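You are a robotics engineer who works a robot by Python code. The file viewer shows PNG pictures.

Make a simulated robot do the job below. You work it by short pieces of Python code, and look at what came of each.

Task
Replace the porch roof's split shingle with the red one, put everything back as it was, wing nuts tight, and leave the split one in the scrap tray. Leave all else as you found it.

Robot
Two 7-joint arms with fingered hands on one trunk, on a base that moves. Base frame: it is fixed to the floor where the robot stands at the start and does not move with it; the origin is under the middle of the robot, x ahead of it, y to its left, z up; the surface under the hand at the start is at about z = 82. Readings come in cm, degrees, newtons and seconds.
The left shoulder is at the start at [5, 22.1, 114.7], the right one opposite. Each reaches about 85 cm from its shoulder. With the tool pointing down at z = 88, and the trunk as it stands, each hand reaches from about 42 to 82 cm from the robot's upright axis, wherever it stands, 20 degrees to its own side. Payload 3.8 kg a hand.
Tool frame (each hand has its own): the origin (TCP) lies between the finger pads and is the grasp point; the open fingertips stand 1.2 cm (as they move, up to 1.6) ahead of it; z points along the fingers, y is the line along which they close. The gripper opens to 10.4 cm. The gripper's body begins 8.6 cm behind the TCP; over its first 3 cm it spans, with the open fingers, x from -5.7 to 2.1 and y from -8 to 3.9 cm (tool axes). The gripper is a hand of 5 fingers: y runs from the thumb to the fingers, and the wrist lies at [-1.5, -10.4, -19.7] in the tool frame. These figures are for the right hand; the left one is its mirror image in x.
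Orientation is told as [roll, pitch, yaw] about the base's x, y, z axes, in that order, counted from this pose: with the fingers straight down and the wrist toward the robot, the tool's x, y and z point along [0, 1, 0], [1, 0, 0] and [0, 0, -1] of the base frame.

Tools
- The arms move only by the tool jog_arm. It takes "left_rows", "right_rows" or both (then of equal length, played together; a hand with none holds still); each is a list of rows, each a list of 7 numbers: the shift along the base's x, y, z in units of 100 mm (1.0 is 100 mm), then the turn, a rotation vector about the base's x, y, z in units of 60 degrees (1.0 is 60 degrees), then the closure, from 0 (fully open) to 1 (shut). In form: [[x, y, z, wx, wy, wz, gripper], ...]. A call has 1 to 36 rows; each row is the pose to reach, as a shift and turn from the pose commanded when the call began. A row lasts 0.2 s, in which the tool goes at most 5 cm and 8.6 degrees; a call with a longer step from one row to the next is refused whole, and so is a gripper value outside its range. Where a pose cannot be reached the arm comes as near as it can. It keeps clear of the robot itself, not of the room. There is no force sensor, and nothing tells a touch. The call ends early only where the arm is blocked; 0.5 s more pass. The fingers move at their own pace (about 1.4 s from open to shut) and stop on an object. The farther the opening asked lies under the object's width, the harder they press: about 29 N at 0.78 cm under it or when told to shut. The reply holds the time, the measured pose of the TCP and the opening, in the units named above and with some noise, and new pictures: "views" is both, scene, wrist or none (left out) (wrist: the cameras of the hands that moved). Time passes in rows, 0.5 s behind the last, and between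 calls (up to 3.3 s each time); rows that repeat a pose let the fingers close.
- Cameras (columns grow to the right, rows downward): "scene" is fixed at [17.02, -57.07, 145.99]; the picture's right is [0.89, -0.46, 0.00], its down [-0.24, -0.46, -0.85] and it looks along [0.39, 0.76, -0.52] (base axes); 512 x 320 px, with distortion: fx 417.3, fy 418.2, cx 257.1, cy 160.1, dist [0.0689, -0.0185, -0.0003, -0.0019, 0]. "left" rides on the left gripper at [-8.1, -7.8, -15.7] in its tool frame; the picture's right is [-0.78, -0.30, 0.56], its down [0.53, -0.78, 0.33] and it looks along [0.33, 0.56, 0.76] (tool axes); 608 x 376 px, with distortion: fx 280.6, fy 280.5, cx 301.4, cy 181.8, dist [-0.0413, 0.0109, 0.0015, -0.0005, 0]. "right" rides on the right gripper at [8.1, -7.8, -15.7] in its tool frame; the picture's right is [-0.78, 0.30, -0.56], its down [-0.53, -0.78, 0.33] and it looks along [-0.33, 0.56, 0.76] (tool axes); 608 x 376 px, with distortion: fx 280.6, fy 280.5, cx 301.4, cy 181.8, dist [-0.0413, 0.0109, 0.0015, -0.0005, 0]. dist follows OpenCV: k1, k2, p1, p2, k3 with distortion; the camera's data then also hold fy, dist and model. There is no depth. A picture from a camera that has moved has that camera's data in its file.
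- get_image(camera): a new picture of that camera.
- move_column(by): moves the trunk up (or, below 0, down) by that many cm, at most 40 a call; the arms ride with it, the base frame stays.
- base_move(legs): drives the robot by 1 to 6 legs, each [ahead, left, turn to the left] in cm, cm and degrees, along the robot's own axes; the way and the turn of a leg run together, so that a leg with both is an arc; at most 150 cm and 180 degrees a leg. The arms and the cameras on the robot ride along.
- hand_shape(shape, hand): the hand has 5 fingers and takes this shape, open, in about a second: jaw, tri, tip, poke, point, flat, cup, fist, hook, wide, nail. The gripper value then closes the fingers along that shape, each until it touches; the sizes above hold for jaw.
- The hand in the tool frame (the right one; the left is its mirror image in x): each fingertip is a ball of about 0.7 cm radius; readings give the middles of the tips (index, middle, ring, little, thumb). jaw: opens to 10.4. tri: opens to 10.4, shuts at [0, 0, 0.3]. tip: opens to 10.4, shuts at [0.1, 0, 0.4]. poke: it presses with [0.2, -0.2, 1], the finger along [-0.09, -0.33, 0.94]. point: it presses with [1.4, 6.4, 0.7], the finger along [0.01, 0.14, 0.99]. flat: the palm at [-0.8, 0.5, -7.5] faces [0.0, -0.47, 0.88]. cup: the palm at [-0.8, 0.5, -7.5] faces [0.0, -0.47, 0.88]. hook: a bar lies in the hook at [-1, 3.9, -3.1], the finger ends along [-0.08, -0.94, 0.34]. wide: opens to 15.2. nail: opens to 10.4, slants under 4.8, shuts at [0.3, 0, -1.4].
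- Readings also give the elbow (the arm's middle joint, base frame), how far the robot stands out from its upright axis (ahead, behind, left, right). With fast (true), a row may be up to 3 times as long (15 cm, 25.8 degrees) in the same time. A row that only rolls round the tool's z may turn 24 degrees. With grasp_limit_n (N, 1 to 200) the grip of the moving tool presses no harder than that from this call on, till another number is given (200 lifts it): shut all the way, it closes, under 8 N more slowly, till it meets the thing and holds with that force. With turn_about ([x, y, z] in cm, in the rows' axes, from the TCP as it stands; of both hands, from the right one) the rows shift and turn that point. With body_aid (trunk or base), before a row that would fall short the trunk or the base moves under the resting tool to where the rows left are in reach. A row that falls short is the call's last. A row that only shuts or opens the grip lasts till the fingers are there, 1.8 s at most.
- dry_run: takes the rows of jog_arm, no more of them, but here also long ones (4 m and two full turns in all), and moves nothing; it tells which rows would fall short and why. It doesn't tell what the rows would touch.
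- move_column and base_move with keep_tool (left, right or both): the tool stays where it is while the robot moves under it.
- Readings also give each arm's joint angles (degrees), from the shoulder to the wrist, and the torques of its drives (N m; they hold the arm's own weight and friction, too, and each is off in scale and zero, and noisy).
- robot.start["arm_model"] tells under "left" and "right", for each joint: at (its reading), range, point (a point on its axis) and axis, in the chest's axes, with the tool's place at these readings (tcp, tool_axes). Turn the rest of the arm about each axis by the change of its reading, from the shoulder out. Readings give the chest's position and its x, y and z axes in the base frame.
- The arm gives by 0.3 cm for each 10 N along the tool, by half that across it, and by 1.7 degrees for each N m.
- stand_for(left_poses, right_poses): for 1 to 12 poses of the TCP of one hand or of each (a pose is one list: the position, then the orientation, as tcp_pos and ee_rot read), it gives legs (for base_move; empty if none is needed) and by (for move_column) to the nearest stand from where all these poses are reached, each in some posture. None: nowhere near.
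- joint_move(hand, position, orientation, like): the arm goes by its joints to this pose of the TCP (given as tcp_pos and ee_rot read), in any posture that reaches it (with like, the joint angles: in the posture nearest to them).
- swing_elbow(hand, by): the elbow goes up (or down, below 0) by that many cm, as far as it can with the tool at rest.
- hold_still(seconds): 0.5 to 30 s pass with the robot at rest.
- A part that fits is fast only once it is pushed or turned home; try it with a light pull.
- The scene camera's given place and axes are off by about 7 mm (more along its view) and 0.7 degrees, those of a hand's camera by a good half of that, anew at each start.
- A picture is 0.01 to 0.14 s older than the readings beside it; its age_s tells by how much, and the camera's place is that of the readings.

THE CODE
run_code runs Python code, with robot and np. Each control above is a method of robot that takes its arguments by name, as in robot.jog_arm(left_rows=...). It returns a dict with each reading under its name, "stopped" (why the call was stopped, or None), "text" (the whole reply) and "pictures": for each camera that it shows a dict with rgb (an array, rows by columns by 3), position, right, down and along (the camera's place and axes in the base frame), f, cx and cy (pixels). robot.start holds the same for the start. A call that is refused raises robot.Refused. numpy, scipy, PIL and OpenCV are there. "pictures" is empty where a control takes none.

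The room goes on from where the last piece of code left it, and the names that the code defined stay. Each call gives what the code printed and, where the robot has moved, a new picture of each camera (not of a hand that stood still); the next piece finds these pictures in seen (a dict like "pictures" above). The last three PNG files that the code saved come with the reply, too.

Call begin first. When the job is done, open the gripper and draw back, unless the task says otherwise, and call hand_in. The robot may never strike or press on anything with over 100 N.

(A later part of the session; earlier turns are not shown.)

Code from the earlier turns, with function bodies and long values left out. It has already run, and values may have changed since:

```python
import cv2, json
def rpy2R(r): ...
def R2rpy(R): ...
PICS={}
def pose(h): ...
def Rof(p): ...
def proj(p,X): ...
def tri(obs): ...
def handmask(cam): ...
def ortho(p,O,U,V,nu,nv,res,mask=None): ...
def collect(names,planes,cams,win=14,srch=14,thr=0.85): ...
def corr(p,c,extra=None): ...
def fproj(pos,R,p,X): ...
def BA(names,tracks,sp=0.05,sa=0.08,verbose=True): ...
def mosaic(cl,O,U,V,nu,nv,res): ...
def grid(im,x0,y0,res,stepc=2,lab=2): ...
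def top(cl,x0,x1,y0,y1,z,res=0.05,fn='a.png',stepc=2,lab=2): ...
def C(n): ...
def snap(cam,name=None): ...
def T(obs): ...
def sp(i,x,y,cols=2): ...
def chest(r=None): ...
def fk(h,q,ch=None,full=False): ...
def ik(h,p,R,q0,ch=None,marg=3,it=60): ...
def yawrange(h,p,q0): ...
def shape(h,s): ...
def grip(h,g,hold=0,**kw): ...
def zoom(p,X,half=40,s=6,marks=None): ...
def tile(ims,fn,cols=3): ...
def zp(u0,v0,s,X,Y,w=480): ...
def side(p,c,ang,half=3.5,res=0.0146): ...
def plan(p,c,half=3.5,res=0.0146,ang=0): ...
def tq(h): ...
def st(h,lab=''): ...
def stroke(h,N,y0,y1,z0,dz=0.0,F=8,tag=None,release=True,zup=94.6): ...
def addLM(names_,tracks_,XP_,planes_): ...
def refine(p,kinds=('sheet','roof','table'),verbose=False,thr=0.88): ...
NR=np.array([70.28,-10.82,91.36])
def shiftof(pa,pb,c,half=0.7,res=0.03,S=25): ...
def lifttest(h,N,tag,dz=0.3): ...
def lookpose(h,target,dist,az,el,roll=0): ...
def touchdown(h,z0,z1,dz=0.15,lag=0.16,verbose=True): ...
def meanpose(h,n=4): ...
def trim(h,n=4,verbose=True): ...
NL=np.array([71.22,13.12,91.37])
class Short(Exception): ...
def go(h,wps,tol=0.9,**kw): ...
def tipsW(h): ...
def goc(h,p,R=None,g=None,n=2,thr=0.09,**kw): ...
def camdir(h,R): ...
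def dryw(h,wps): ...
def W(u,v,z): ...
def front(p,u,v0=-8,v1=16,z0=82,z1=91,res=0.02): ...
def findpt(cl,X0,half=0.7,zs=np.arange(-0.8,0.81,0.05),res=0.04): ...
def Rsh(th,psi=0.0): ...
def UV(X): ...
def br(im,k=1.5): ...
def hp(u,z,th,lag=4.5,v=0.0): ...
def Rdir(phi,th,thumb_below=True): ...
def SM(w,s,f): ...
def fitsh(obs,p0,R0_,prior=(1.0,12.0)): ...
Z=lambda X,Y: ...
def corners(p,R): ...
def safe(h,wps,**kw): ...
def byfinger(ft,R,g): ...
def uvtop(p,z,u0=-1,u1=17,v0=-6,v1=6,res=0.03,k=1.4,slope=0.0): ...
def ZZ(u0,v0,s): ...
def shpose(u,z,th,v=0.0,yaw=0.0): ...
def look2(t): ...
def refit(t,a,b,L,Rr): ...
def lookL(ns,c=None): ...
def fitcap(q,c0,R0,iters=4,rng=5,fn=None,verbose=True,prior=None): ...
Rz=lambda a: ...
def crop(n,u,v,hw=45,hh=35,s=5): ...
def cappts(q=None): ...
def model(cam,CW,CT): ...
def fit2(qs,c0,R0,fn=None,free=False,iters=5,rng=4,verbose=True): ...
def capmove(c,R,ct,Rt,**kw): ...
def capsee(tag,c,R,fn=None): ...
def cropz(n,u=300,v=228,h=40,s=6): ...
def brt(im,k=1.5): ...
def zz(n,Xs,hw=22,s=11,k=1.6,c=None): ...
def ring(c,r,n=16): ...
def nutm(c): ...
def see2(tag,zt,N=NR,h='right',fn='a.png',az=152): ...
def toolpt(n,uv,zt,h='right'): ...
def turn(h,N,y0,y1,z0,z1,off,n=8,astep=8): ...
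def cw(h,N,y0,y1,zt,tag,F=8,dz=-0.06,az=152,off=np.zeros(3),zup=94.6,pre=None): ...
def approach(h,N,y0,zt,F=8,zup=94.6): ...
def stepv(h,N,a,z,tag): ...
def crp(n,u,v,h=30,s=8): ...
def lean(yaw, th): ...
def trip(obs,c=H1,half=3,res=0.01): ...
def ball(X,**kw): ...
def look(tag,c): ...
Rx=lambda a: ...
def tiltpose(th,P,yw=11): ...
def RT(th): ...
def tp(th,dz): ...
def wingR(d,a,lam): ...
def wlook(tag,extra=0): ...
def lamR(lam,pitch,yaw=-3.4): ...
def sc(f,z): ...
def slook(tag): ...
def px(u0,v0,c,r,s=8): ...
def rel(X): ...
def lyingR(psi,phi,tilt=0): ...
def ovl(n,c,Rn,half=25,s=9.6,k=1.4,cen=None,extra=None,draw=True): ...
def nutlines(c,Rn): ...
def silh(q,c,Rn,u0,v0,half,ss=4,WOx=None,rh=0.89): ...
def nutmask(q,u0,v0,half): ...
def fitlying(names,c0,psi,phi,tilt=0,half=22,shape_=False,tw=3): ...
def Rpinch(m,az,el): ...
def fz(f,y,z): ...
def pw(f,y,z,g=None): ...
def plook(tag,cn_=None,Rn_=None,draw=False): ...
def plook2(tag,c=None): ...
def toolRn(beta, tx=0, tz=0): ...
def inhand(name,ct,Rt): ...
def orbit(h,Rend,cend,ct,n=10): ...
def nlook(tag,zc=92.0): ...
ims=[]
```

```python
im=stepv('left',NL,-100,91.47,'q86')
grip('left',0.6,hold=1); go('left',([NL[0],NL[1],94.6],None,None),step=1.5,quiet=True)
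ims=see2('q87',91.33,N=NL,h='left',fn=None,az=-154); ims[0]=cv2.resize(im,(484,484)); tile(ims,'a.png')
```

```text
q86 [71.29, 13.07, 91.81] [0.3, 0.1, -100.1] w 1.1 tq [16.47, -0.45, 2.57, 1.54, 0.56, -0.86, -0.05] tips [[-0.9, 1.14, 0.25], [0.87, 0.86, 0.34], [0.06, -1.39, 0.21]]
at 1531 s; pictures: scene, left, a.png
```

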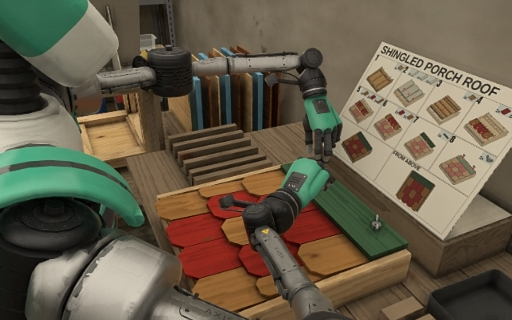

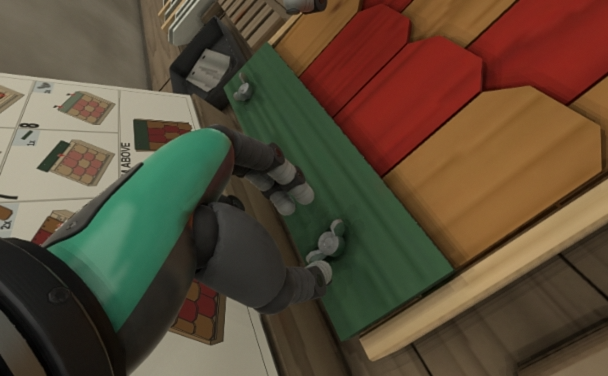

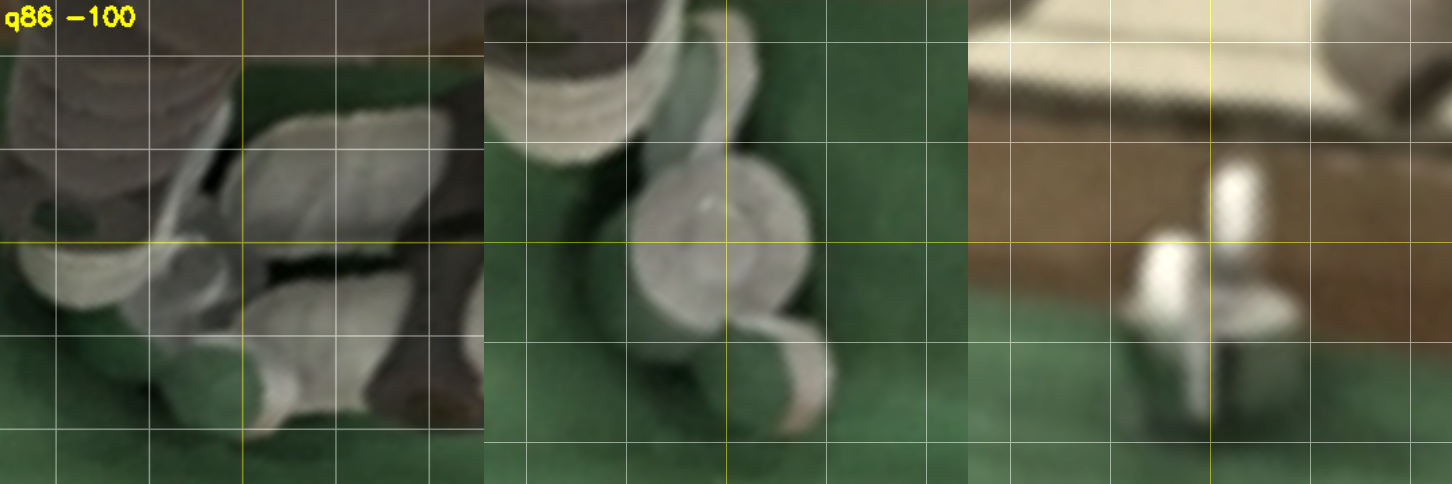

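```python
approach('left',NL,92,91.32,F=8)
ims=[]
for i,a in enumerate([75,55,35,15,-5,-25]):
    ims.append(stepv('left',NL,a,91.47,f'q9{i}'))
tile(ims,'a.png')
tile([cropz(f'q9{i}',u=304) for i in range(6)],'b.png')
```

```text
q90 [71.0, 13.13, 91.74] [-0.1, -0.1, 74.7] w 1.27 tq [18.7, 1.19, 4.22, -2.11, -0.77, -0.24, -0.09] tips [[-0.84, 1.37, 0.4], [0.92, 0.94, 0.35], [-0.04, -1.22, 0.2]]
q91 [71.04, 13.04, 91.52] [0.1, -0.1, 54.9] w 1.16 tq [17.74, 0.49, 5.16, -1.83, -0.84, -0.2, -0.07] tips [[-0.89, 1.21, 0.34], [0.92, 0.94, 0.35], [-0.01, -1.36, 0.29]]
q92 [71.02, 13.09, 91.51] [0.5, 0.0, 35.0] w 1.22 tq [17.04, -0.1, 6.45, -1.03, -0.42, 0.36, -0.14] tips [[-0.89, 1.21, 0.34], [0.92, 0.94, 0.35], [-0.03, -1.13, 0.14]]
q93 [70.99, 13.1, 91.67] [0.3, 0.0, 15.3] w 1.3 tq [16.06, -0.93, 7.08, -0.11, -0.48, 0.89, -0.07] tips [[-0.87, 1.27, 0.44], [0.92, 0.94, 0.35], [-0.03, -1.31, 0.2]]
q94 [71.19, 12.98, 91.87] [0.2, -0.5, -4.9] w 1.23 tq [12.57, -2.39, 5.95, 1.65, 0.57, 0.77, -0.04] tips [[-0.78, 1.41, 0.44], [0.97, 0.9, 0.33], [0.04, -0.82, 0.07]]
q95 [71.31, 13.17, 91.95] [0.2, -0.4, -24.8] w 1.13 tq [12.59, -2.7, 5.25, 1.76, 0.71, 0.09, -0.13] tips [[-0.78, 1.41, 0.44], [0.95, 0.85, 0.23], [-0.11, -0.91, 0.12]]
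at 1548 s; pictures: scene, left, a.png, b.png
```

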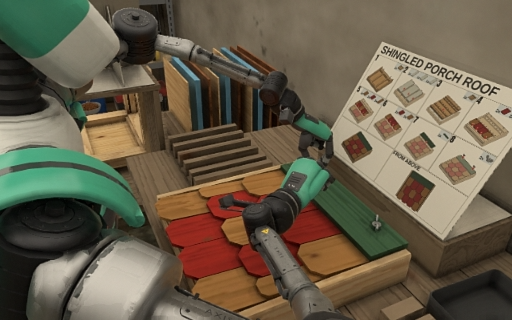

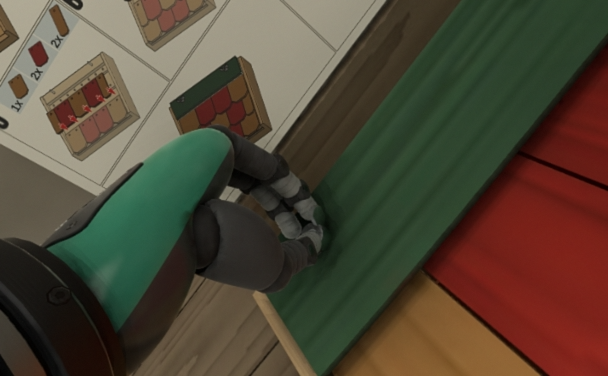

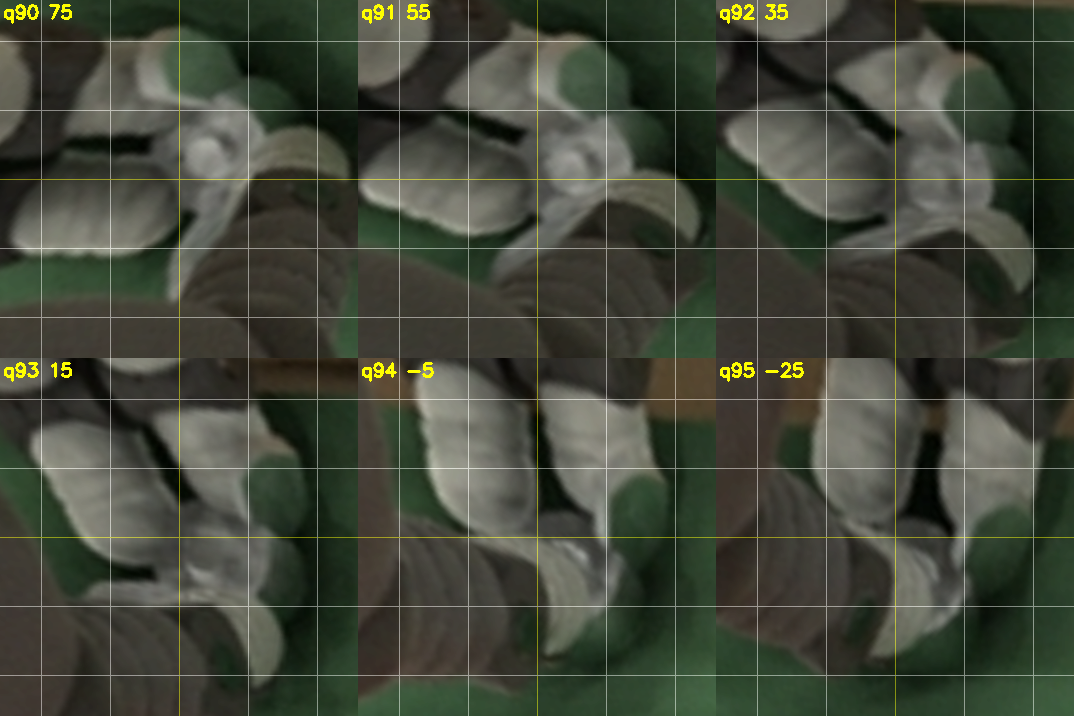

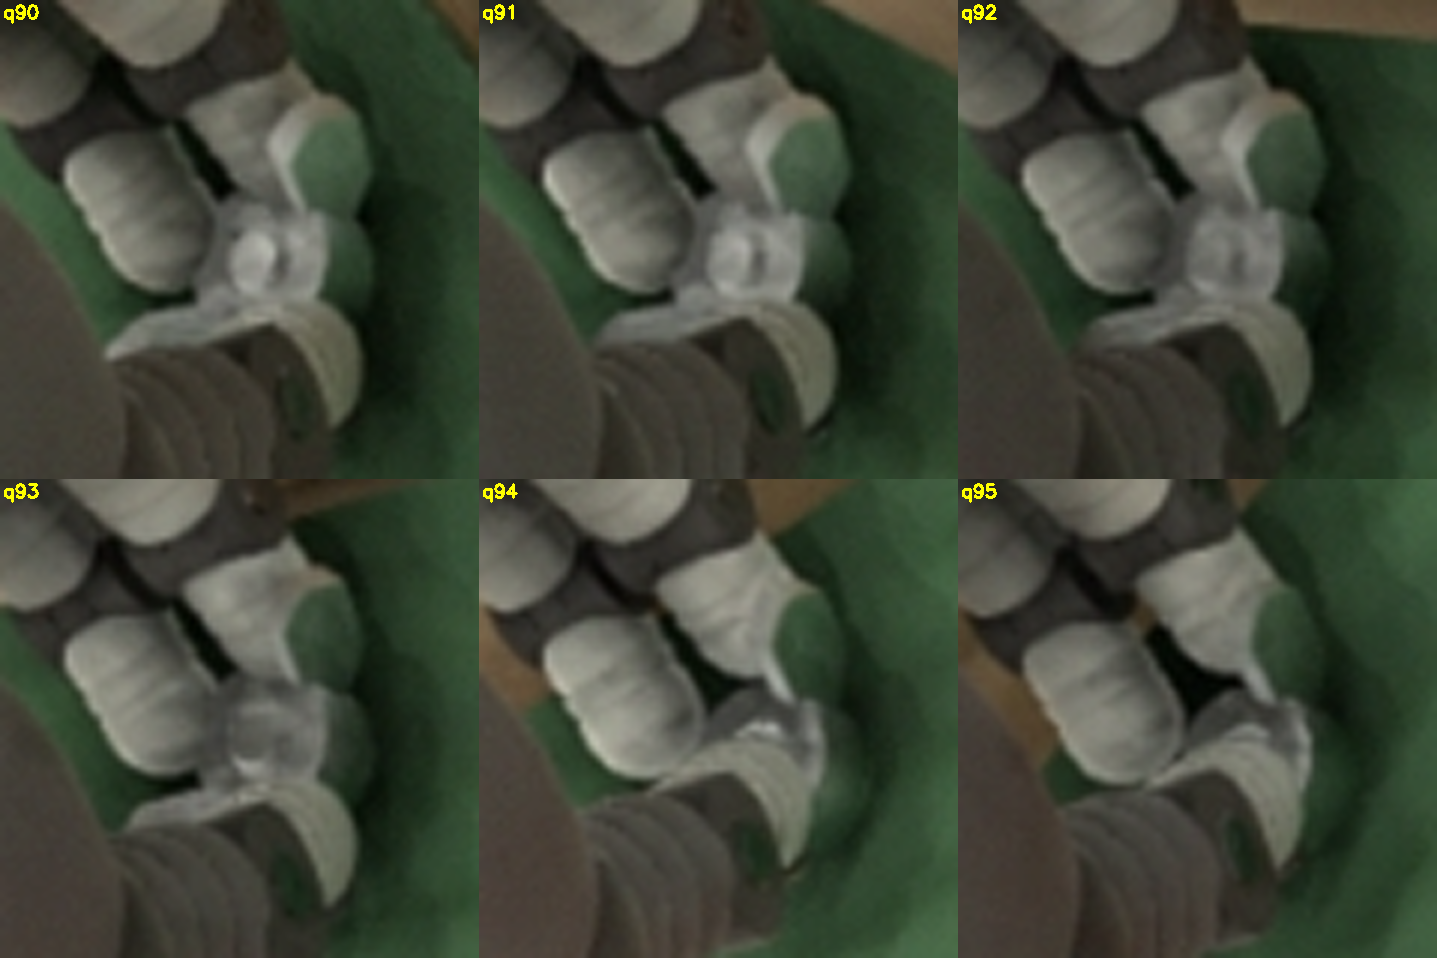

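```python
grip('left',0.6,hold=2); go('left',([NL[0],NL[1],94.6],None,None),step=1.5,quiet=True)
ims=see2('q96',91.3,N=NL,h='left',fn=None,az=-154); ims[0]=cv2.resize(brt(plan('q96h',[NL[0],NL[1],92.2],2.42,0.01)),(484,484)); tile(ims,'a.png')
```

```text
at 1551 s; pictures: scene, left, a.png
```

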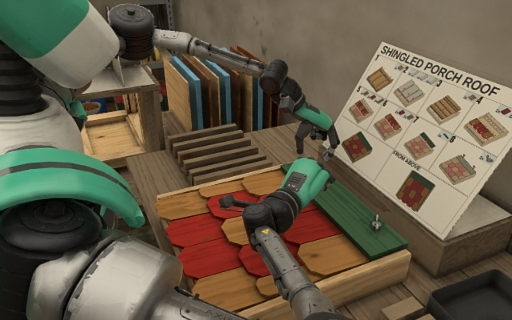

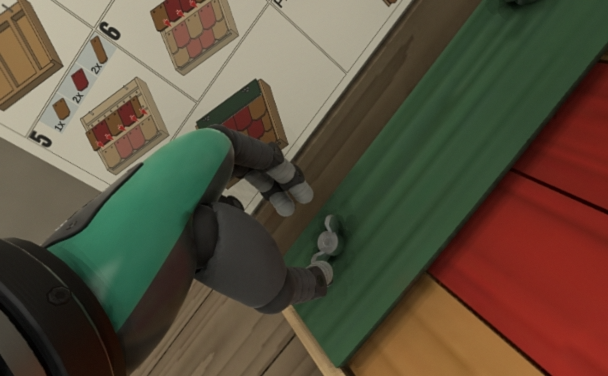

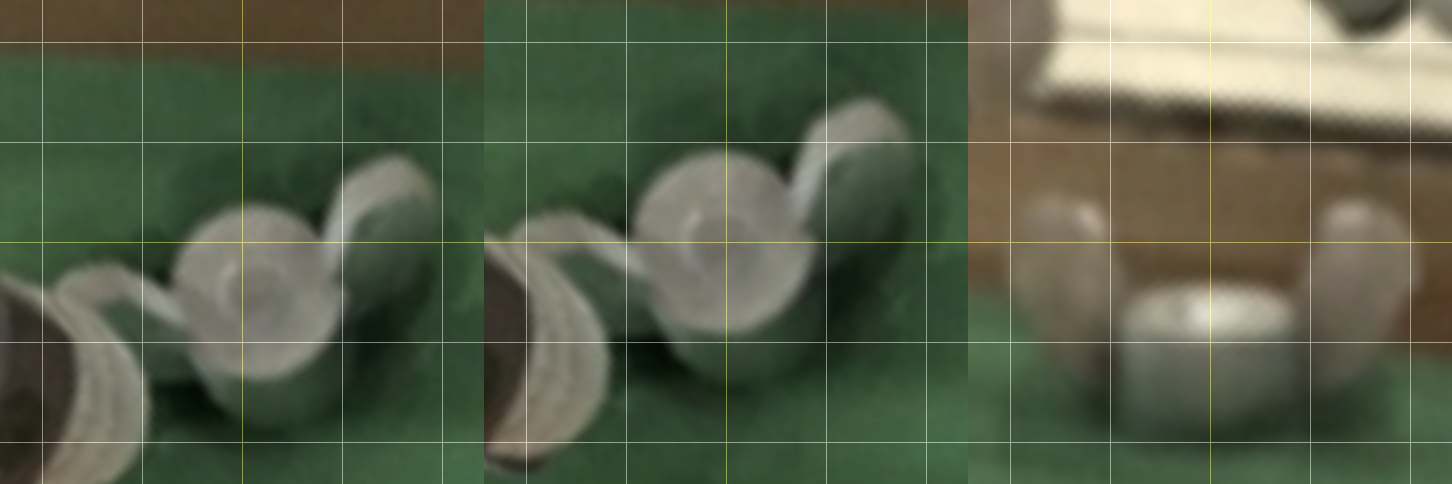

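```python
approach('left',NL,22,91.28,F=12)
ims=[]
for i,a in enumerate([5,-10,-25,-40,-55,-68]):
    ims.append(stepv('left',NL,a,91.42,f'qa{i}'))
tile(ims,'a.png')
tile([cropz(f'qa{i}',u=304) for i in range(6)],'b.png')
```

```text
qa0 [71.09, 13.13, 91.52] [0.1, 0.1, 5.1] w 1.1 tq [15.77, -0.37, 6.74, -1.66, -0.58, 0.28, -0.05] tips [[-0.9, 1.12, 0.42], [0.93, 1.1, 0.43], [-0.15, -1.22, 0.22]]
qa1 [71.07, 13.21, 91.59] [0.0, 0.2, -9.9] w 1.02 tq [15.46, -1.34, 7.73, -0.12, -0.18, 1.12, 0.01] tips [[-0.84, 1.26, 0.33], [0.94, 1.0, 0.47], [-0.15, -1.22, 0.22]]
qa2 [71.21, 13.21, 91.59] [0.4, -0.3, -24.8] w 1.07 tq [15.39, -1.94, 7.98, 1.41, 0.37, 1.39, -0.06] tips [[-0.84, 1.31, 0.41], [0.84, 0.9, 0.33], [-0.21, -1.3, 0.32]]
qa3 [71.29, 13.29, 91.62] [0.3, -0.3, -39.9] w 0.98 tq [15.66, -2.82, 7.82, 2.5, 0.76, 0.97, 0.03] tips [[-0.84, 1.31, 0.41], [0.81, 0.78, 0.31], [0.21, -1.29, 0.32]]
qa4 [71.39, 13.26, 91.52] [0.1, -0.3, -54.2] w 1.01 tq [14.7, -3.03, 7.35, 2.97, 1.38, -0.36, 0.01] tips [[-0.79, 1.42, 0.35], [0.78, 0.79, 0.3], [0.0, -1.29, 0.21]]
qa5 [71.32, 13.28, 91.62] [0.1, -0.1, -67.0] w 0.99 tq [16.08, -2.34, 6.93, 3.05, 1.5, -0.86, -0.11] tips [[-0.75, 1.36, 0.49], [0.78, 0.79, 0.3], [-0.08, -1.3, 0.25]]
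at 1564 s; pictures: scene, left, a.png, b.png
```

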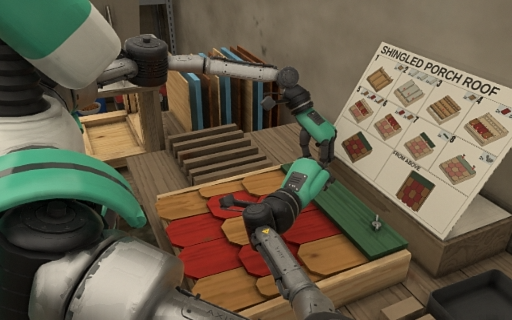

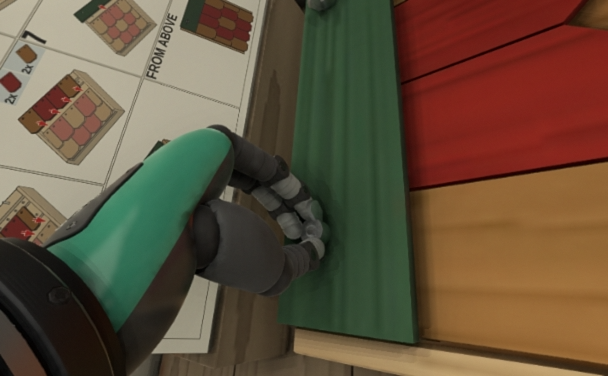

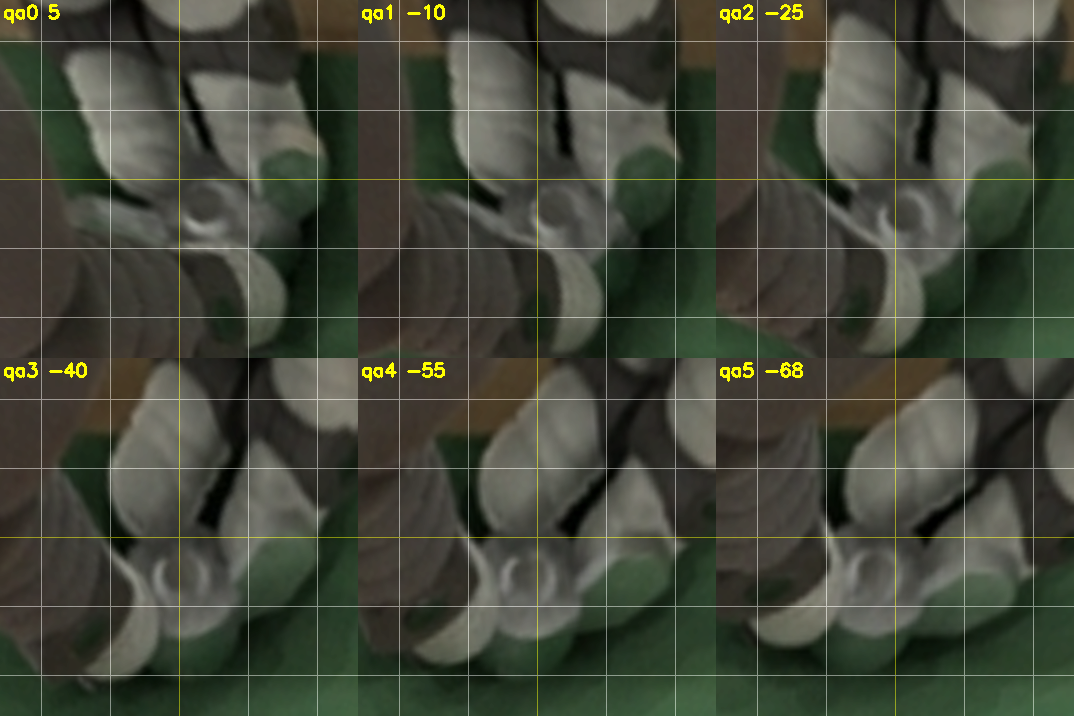

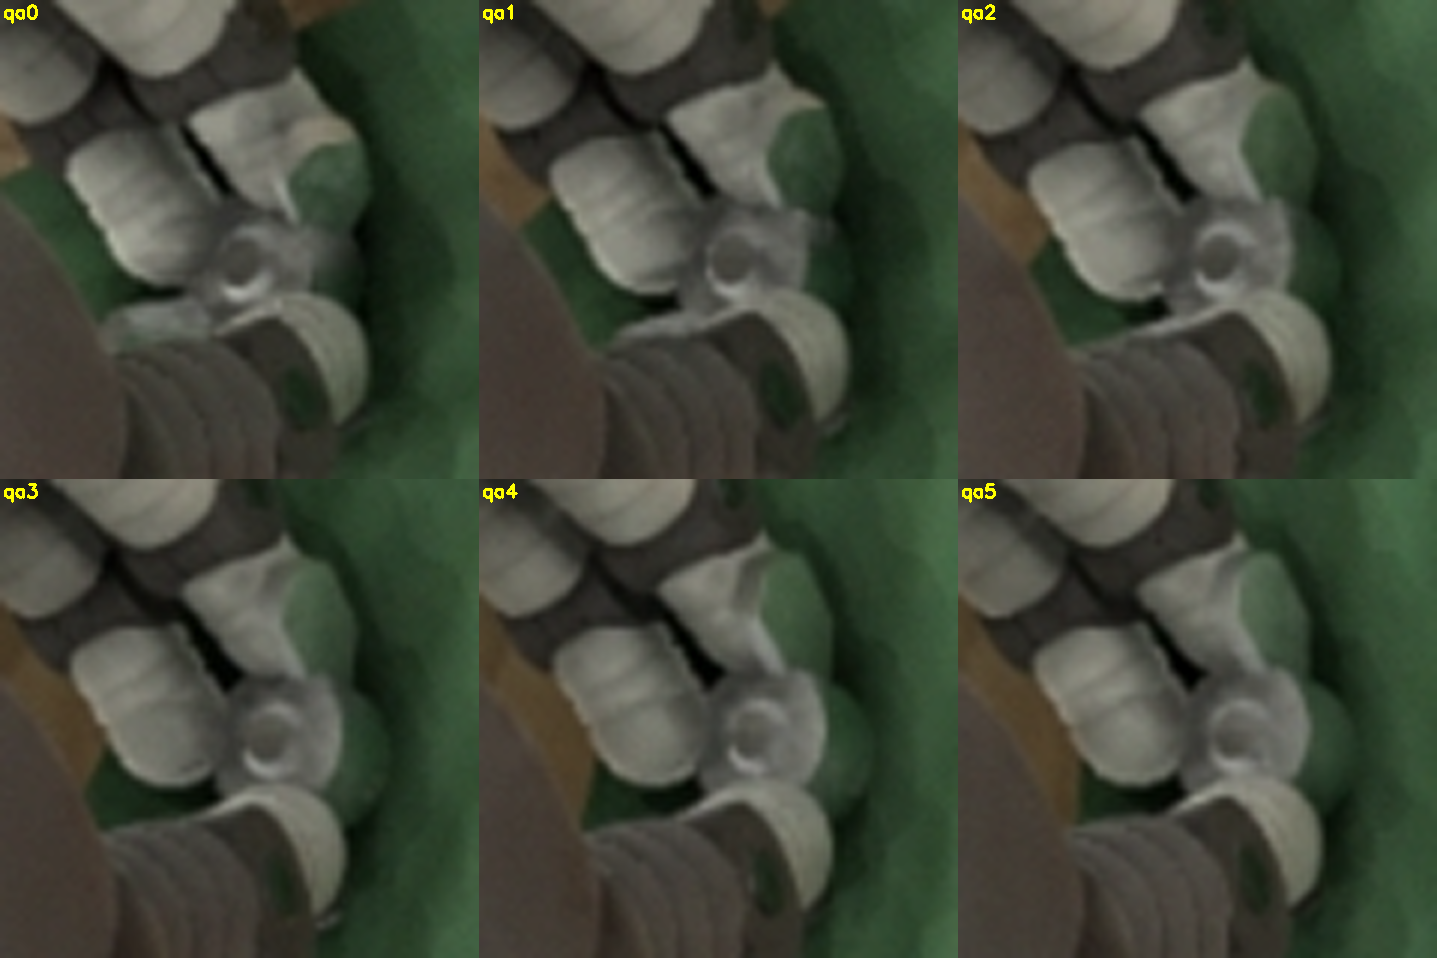

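```python
def wlook(tag):
    grip('left',0.6,hold=2); go('left',([NL[0],NL[1],94.6],None,None),step=1.5,quiet=True)
    ims=see2(tag,91.3,N=NL,h='left',fn=None,az=-154); ims[0]=cv2.resize(brt(plan(tag+'h',[NL[0],NL[1],92.2],2.42,0.01)),(484,484)); tile(ims,'a.png')
go('left',(None,rpy2R([0,0,-45]),None),quiet=True,astep=5)
wlook('qa6')
```

```text
at 1568 s; pictures: scene, left, a.png
```

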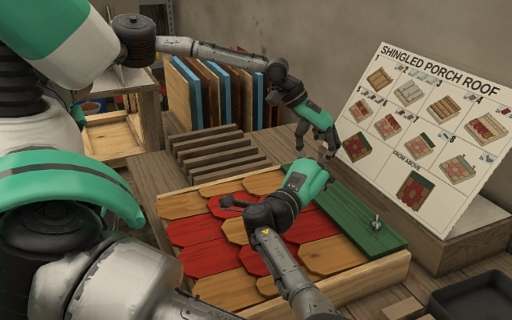

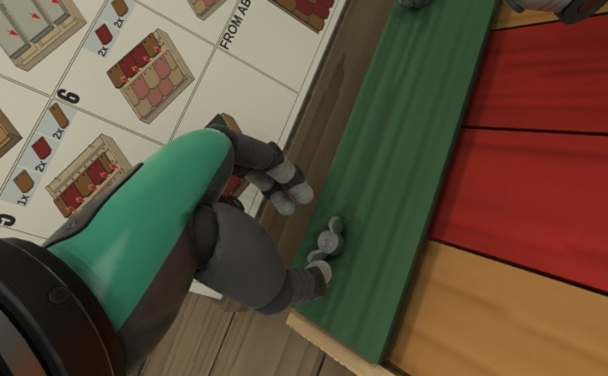

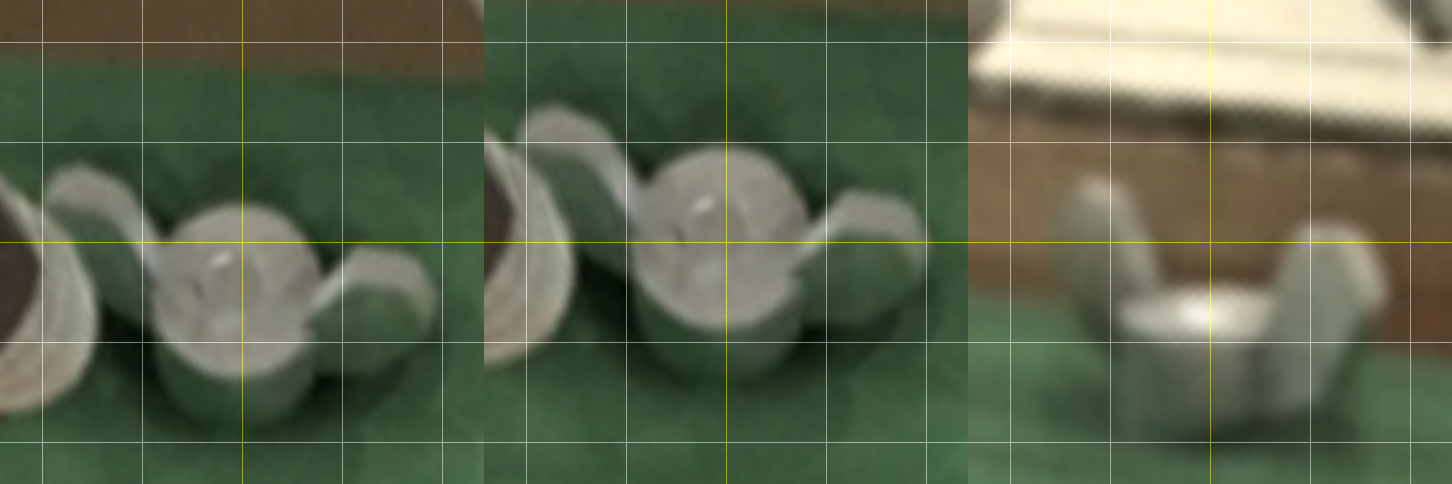

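```python
approach('left',NL,-16,91.28,F=12)
ims=[]
for i,a in enumerate([-40,-55,-68,-80,-90,-100]):
    ims.append(stepv('left',NL,a,91.42,f'qb{i}'))
    if abs(R2rpy(pose('left')[1])[2]-a)>2.2: break
tile(ims,'a.png')
tile([cropz(f'qb{i}',u=304) for i in range(len(ims))],'b.png')
```

```text
qb0 [71.13, 13.12, 91.62] [0.4, -0.1, -40.0] w 0.92 tq [15.72, -0.99, 7.53, 1.2, 0.46, 0.62, -0.08] tips [[-0.89, 1.18, 0.36], [0.93, 1.02, 0.4], [-0.17, -1.36, 0.33]]
qb1 [71.34, 13.37, 91.6] [0.2, -0.3, -54.7] w 0.94 tq [15.66, -2.67, 6.98, 2.91, 1.2, -0.13, 0.01] tips [[-0.91, 1.17, 0.42], [0.86, 0.96, 0.34], [-0.25, -1.33, 0.34]]
qb2 [71.34, 13.25, 91.66] [0.4, 0.0, -67.2] w 1.07 tq [15.75, -2.56, 6.3, 2.95, 1.44, -0.91, -0.03] tips [[-0.76, 1.34, 0.43], [0.95, 0.77, 0.39], [0.11, -1.25, 0.16]]
qb3 [71.39, 13.21, 91.67] [0.3, -0.4, -79.2] w 1.03 tq [15.91, -1.48, 5.35, 3.11, 1.33, -1.89, -0.05] tips [[-0.74, 1.43, 0.51], [0.95, 0.77, 0.39], [-0.03, -1.32, 0.18]]
qb4 [71.46, 13.08, 91.64] [0.2, -0.4, -89.0] w 1.04 tq [15.97, -1.19, 4.75, 3.09, 1.35, -2.02, -0.09] tips [[-0.74, 1.43, 0.51], [0.95, 0.77, 0.39], [-0.2, -1.26, 0.22]]
qb5 [71.46, 12.82, 91.65] [0.5, -0.3, -99.3] w 1.02 tq [16.89, 0.15, 2.44, 2.07, 0.55, -2.4, -0.1] tips [[-0.63, 1.35, 0.47], [0.97, 0.59, 0.3], [-0.17, -1.42, 0.29]]
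at 1580 s; pictures: scene, left, a.png, b.png
```

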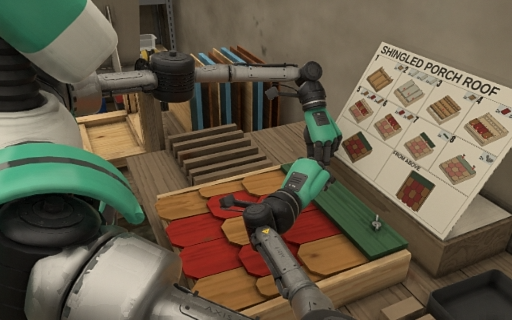

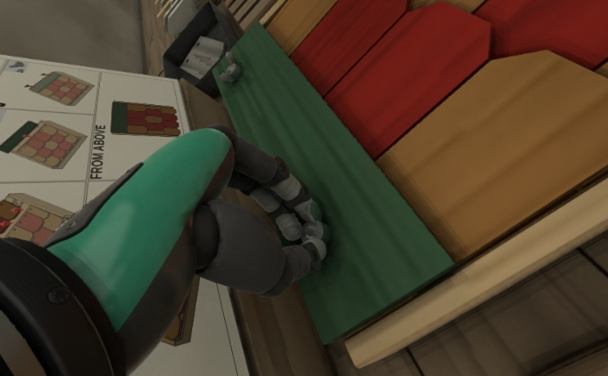

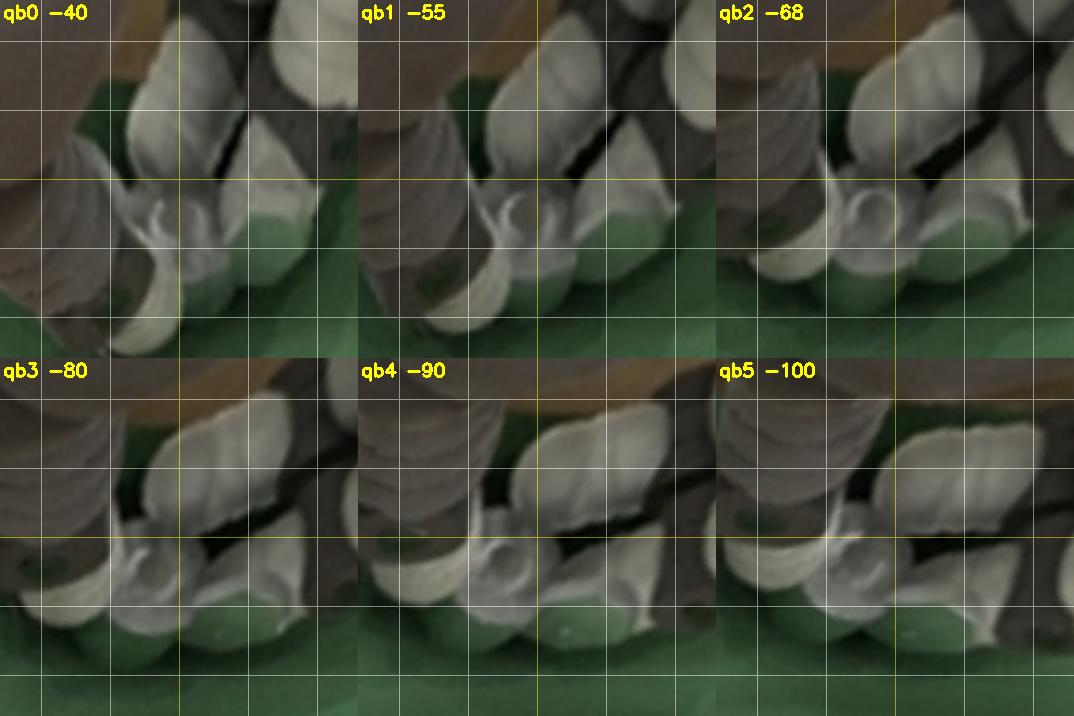

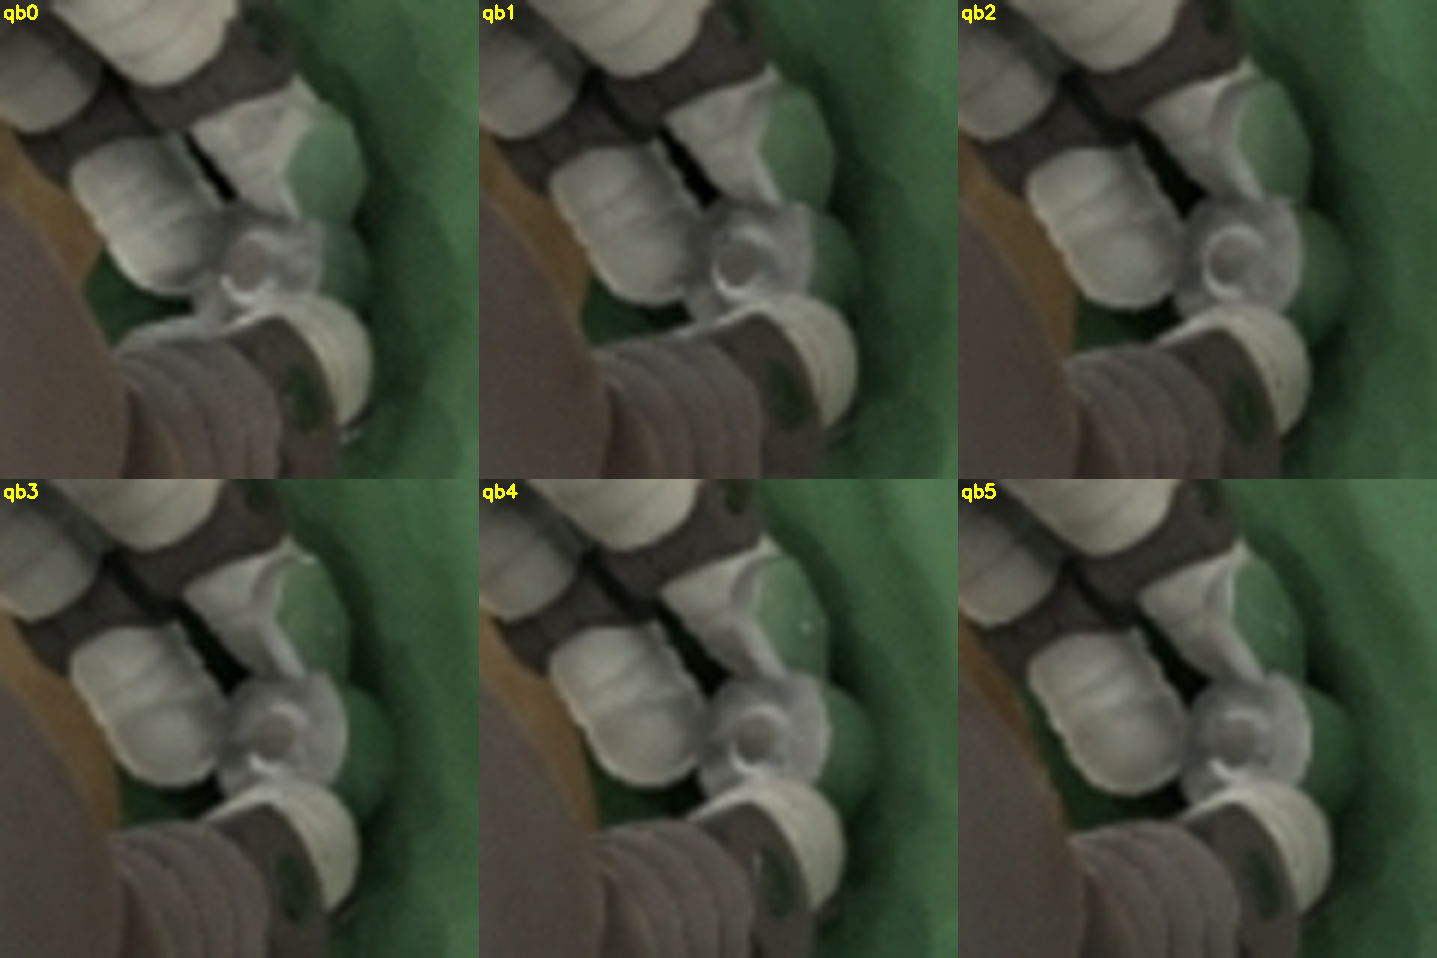

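```python
go('left',(None,rpy2R([0,0,-75]),None),quiet=True,astep=5)
wlook('qb6'); print(list(PICS.keys())[:140])
print(dryw('left',[([NL[0],NL[1],91.42],rpy2R([0,0,-90]),None),(None,rpy2R([0,0,-105]),None),(None,rpy2R([0,0,-112]),None),(None,rpy2R([0,0,-120]),None)]))
```

```text
['scene0', 'right0', 'left0', 'r1', 's1', 'r2', 'r3', 'r4', 'r5', 'r6', 'r7', 'r8', 'r9', 'r10', 'r11', 'r12', 'r13', 'l1', 'l2', 'l3', 'l4', 'l5', 'l6', 'l7', 'l8', 'l9', 'l10', 'q1', 'q2', 'q3', 'q4', 'q5', 'q6', 'g1', 'g2', 'g3', 'h_wide_0', 'h_wide_0.6', 'h_tri_0', 'h_tri_0.6', 'h_nail_0', 'h_nail_0.6', 'h_jaw_0', 'h_jaw_0.6', 'h_tip_0', 'h_tip_0.6', 'n0', 'n1', 'n2', 'n3', 'n4', 'n5', 'n6', 'n7', 's1a', 's1b', 's1c', 's1d', 's2a', 's2b', 's2c', 's2d', 's3a', 's3b', 's3c', 's3d', 's4c', 's4e', 's4d', 's5c', 's5e', 's5d', 's6c', 's6e', 's6d', 's7c', 's7e', 's7d', 's8c', 's8e', 't1', 't2', 't2l', 't3', 't4', 't5', 't6', 't7', 't8', 't9', 'm0', 'm1', 'm2', 'm2r', 'm3', 'm4_6', 'm4_10', 'm4_20', 'm4_28', 'm4_40', 'm5', 'm6', 'm7', 'm8', 'u1a', 'u1b', 'u1c', 'u1d', 'u2a', 'u2b', 'u2c', 'u2d', 'u3d', 'u4d', 'u5c', 'u5e', 'u5d', 'u6c', 'u6e', 'u6d', 'u7c', 'u7e', 'u7d', 'u8c', 'u8e', 'v1', 'v2', 'v3', 'v4', 'v5', 'v6', 'c1', 'c2', 'c3', 'c4', 'c5', 'c6', 'c7', 'c8', 'c9']
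left hand would fall short: row 5, 6 (row 5: the arm is stretched; short by 0.2 cm and 7.0 degrees; the last pose is in reach with the trunk moved by -10.0 cm; with body_aid the robot looks for a place from which the rows are in reach)
at 1585 s; pictures: scene, left, a.png
```

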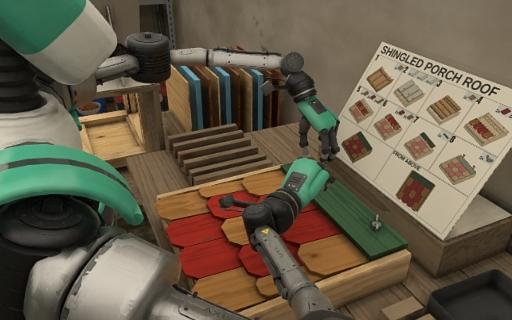

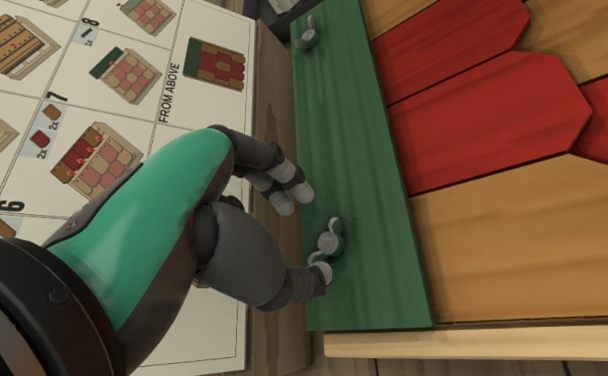

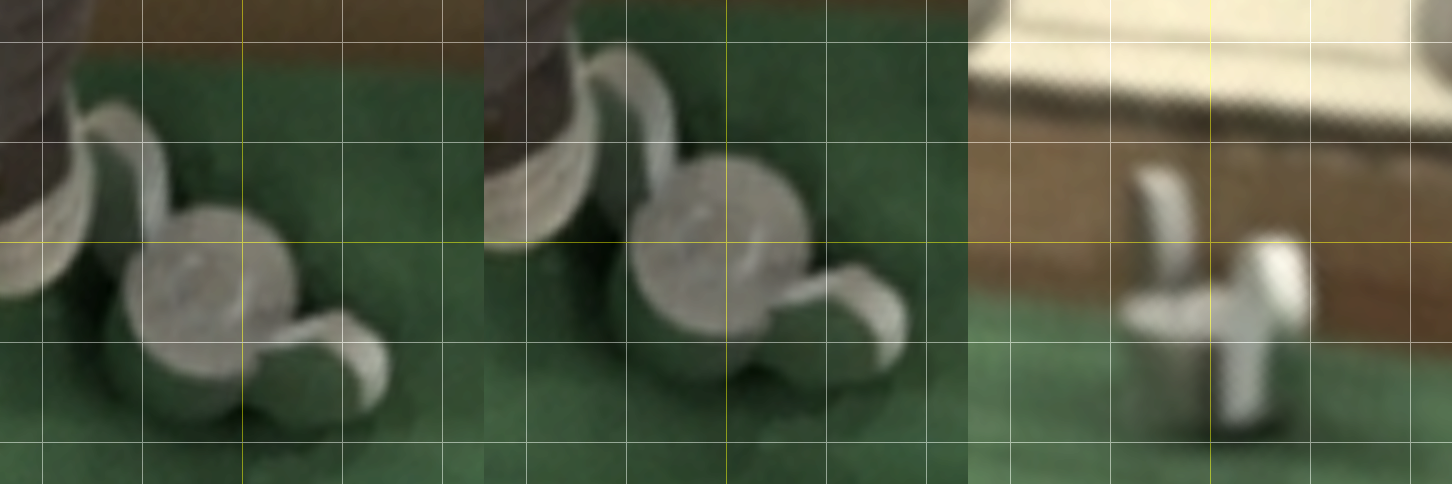

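```python
def yawof(n):
    q=PICS[n]; cam=q['cam']
    M=np.array([[-0.78,0.30,-0.56],[-0.53,-0.78,0.33],[-0.33,0.56,0.76]]).T if cam=='right' else np.array([[-0.78,-0.30,0.56],[0.53,-0.78,0.33],[0.33,0.56,0.76]]).T
    u,s,vt=np.linalg.svd(M); R=Rof(q)@(u@vt).T; return R2rpy(R)[2]
ims=[]
for n in ['n0','n1','n2','n3','n4','n5','n6','n7']:
    im=cv2.resize(brt(plan(n,[NR[0],NR[1],92.2],2.6,0.0145)),(358,358)); cv2.putText(im,f'{n} {yawof(n):.0f}',(3,18),0,0.6,(255,255,0),2); ims.append(im)
tile(ims,'a.png',cols=4)
ims=[]
for n in ['m0','m1','m2','m3','m4_6','m4_10','m4_20','m4_28','m4_40','m5','m6','m7']:
    im=cv2.resize(brt(plan(n,[NL[0],NL[1],92.2],2.6,0.0145)),(358,358)); cv2.putText(im,f'{n} {yawof(n):.0f}',(3,18),0,0.6,(255,255,0),2); ims.append(im)
tile(ims,'b.png',cols=4)
ims=[]
for n in ['m2r','qb6o']:
    d=C(n)['position']-NL; az=np.degrees(np.arctan2(d[1],d[0])); refine(n,kinds=('sheet',)); im=brt(side(n,[NL[0],NL[1],92],az+90,2.4,0.01)); cv2.putText(im,f'{n} {az:.0f}',(3,18),0,0.6,(255,255,0),2); ims.append(im)
tile(ims,'c.png',cols=2)
```

```text
at 1585 s; pictures: a.png, b.png, c.png
```

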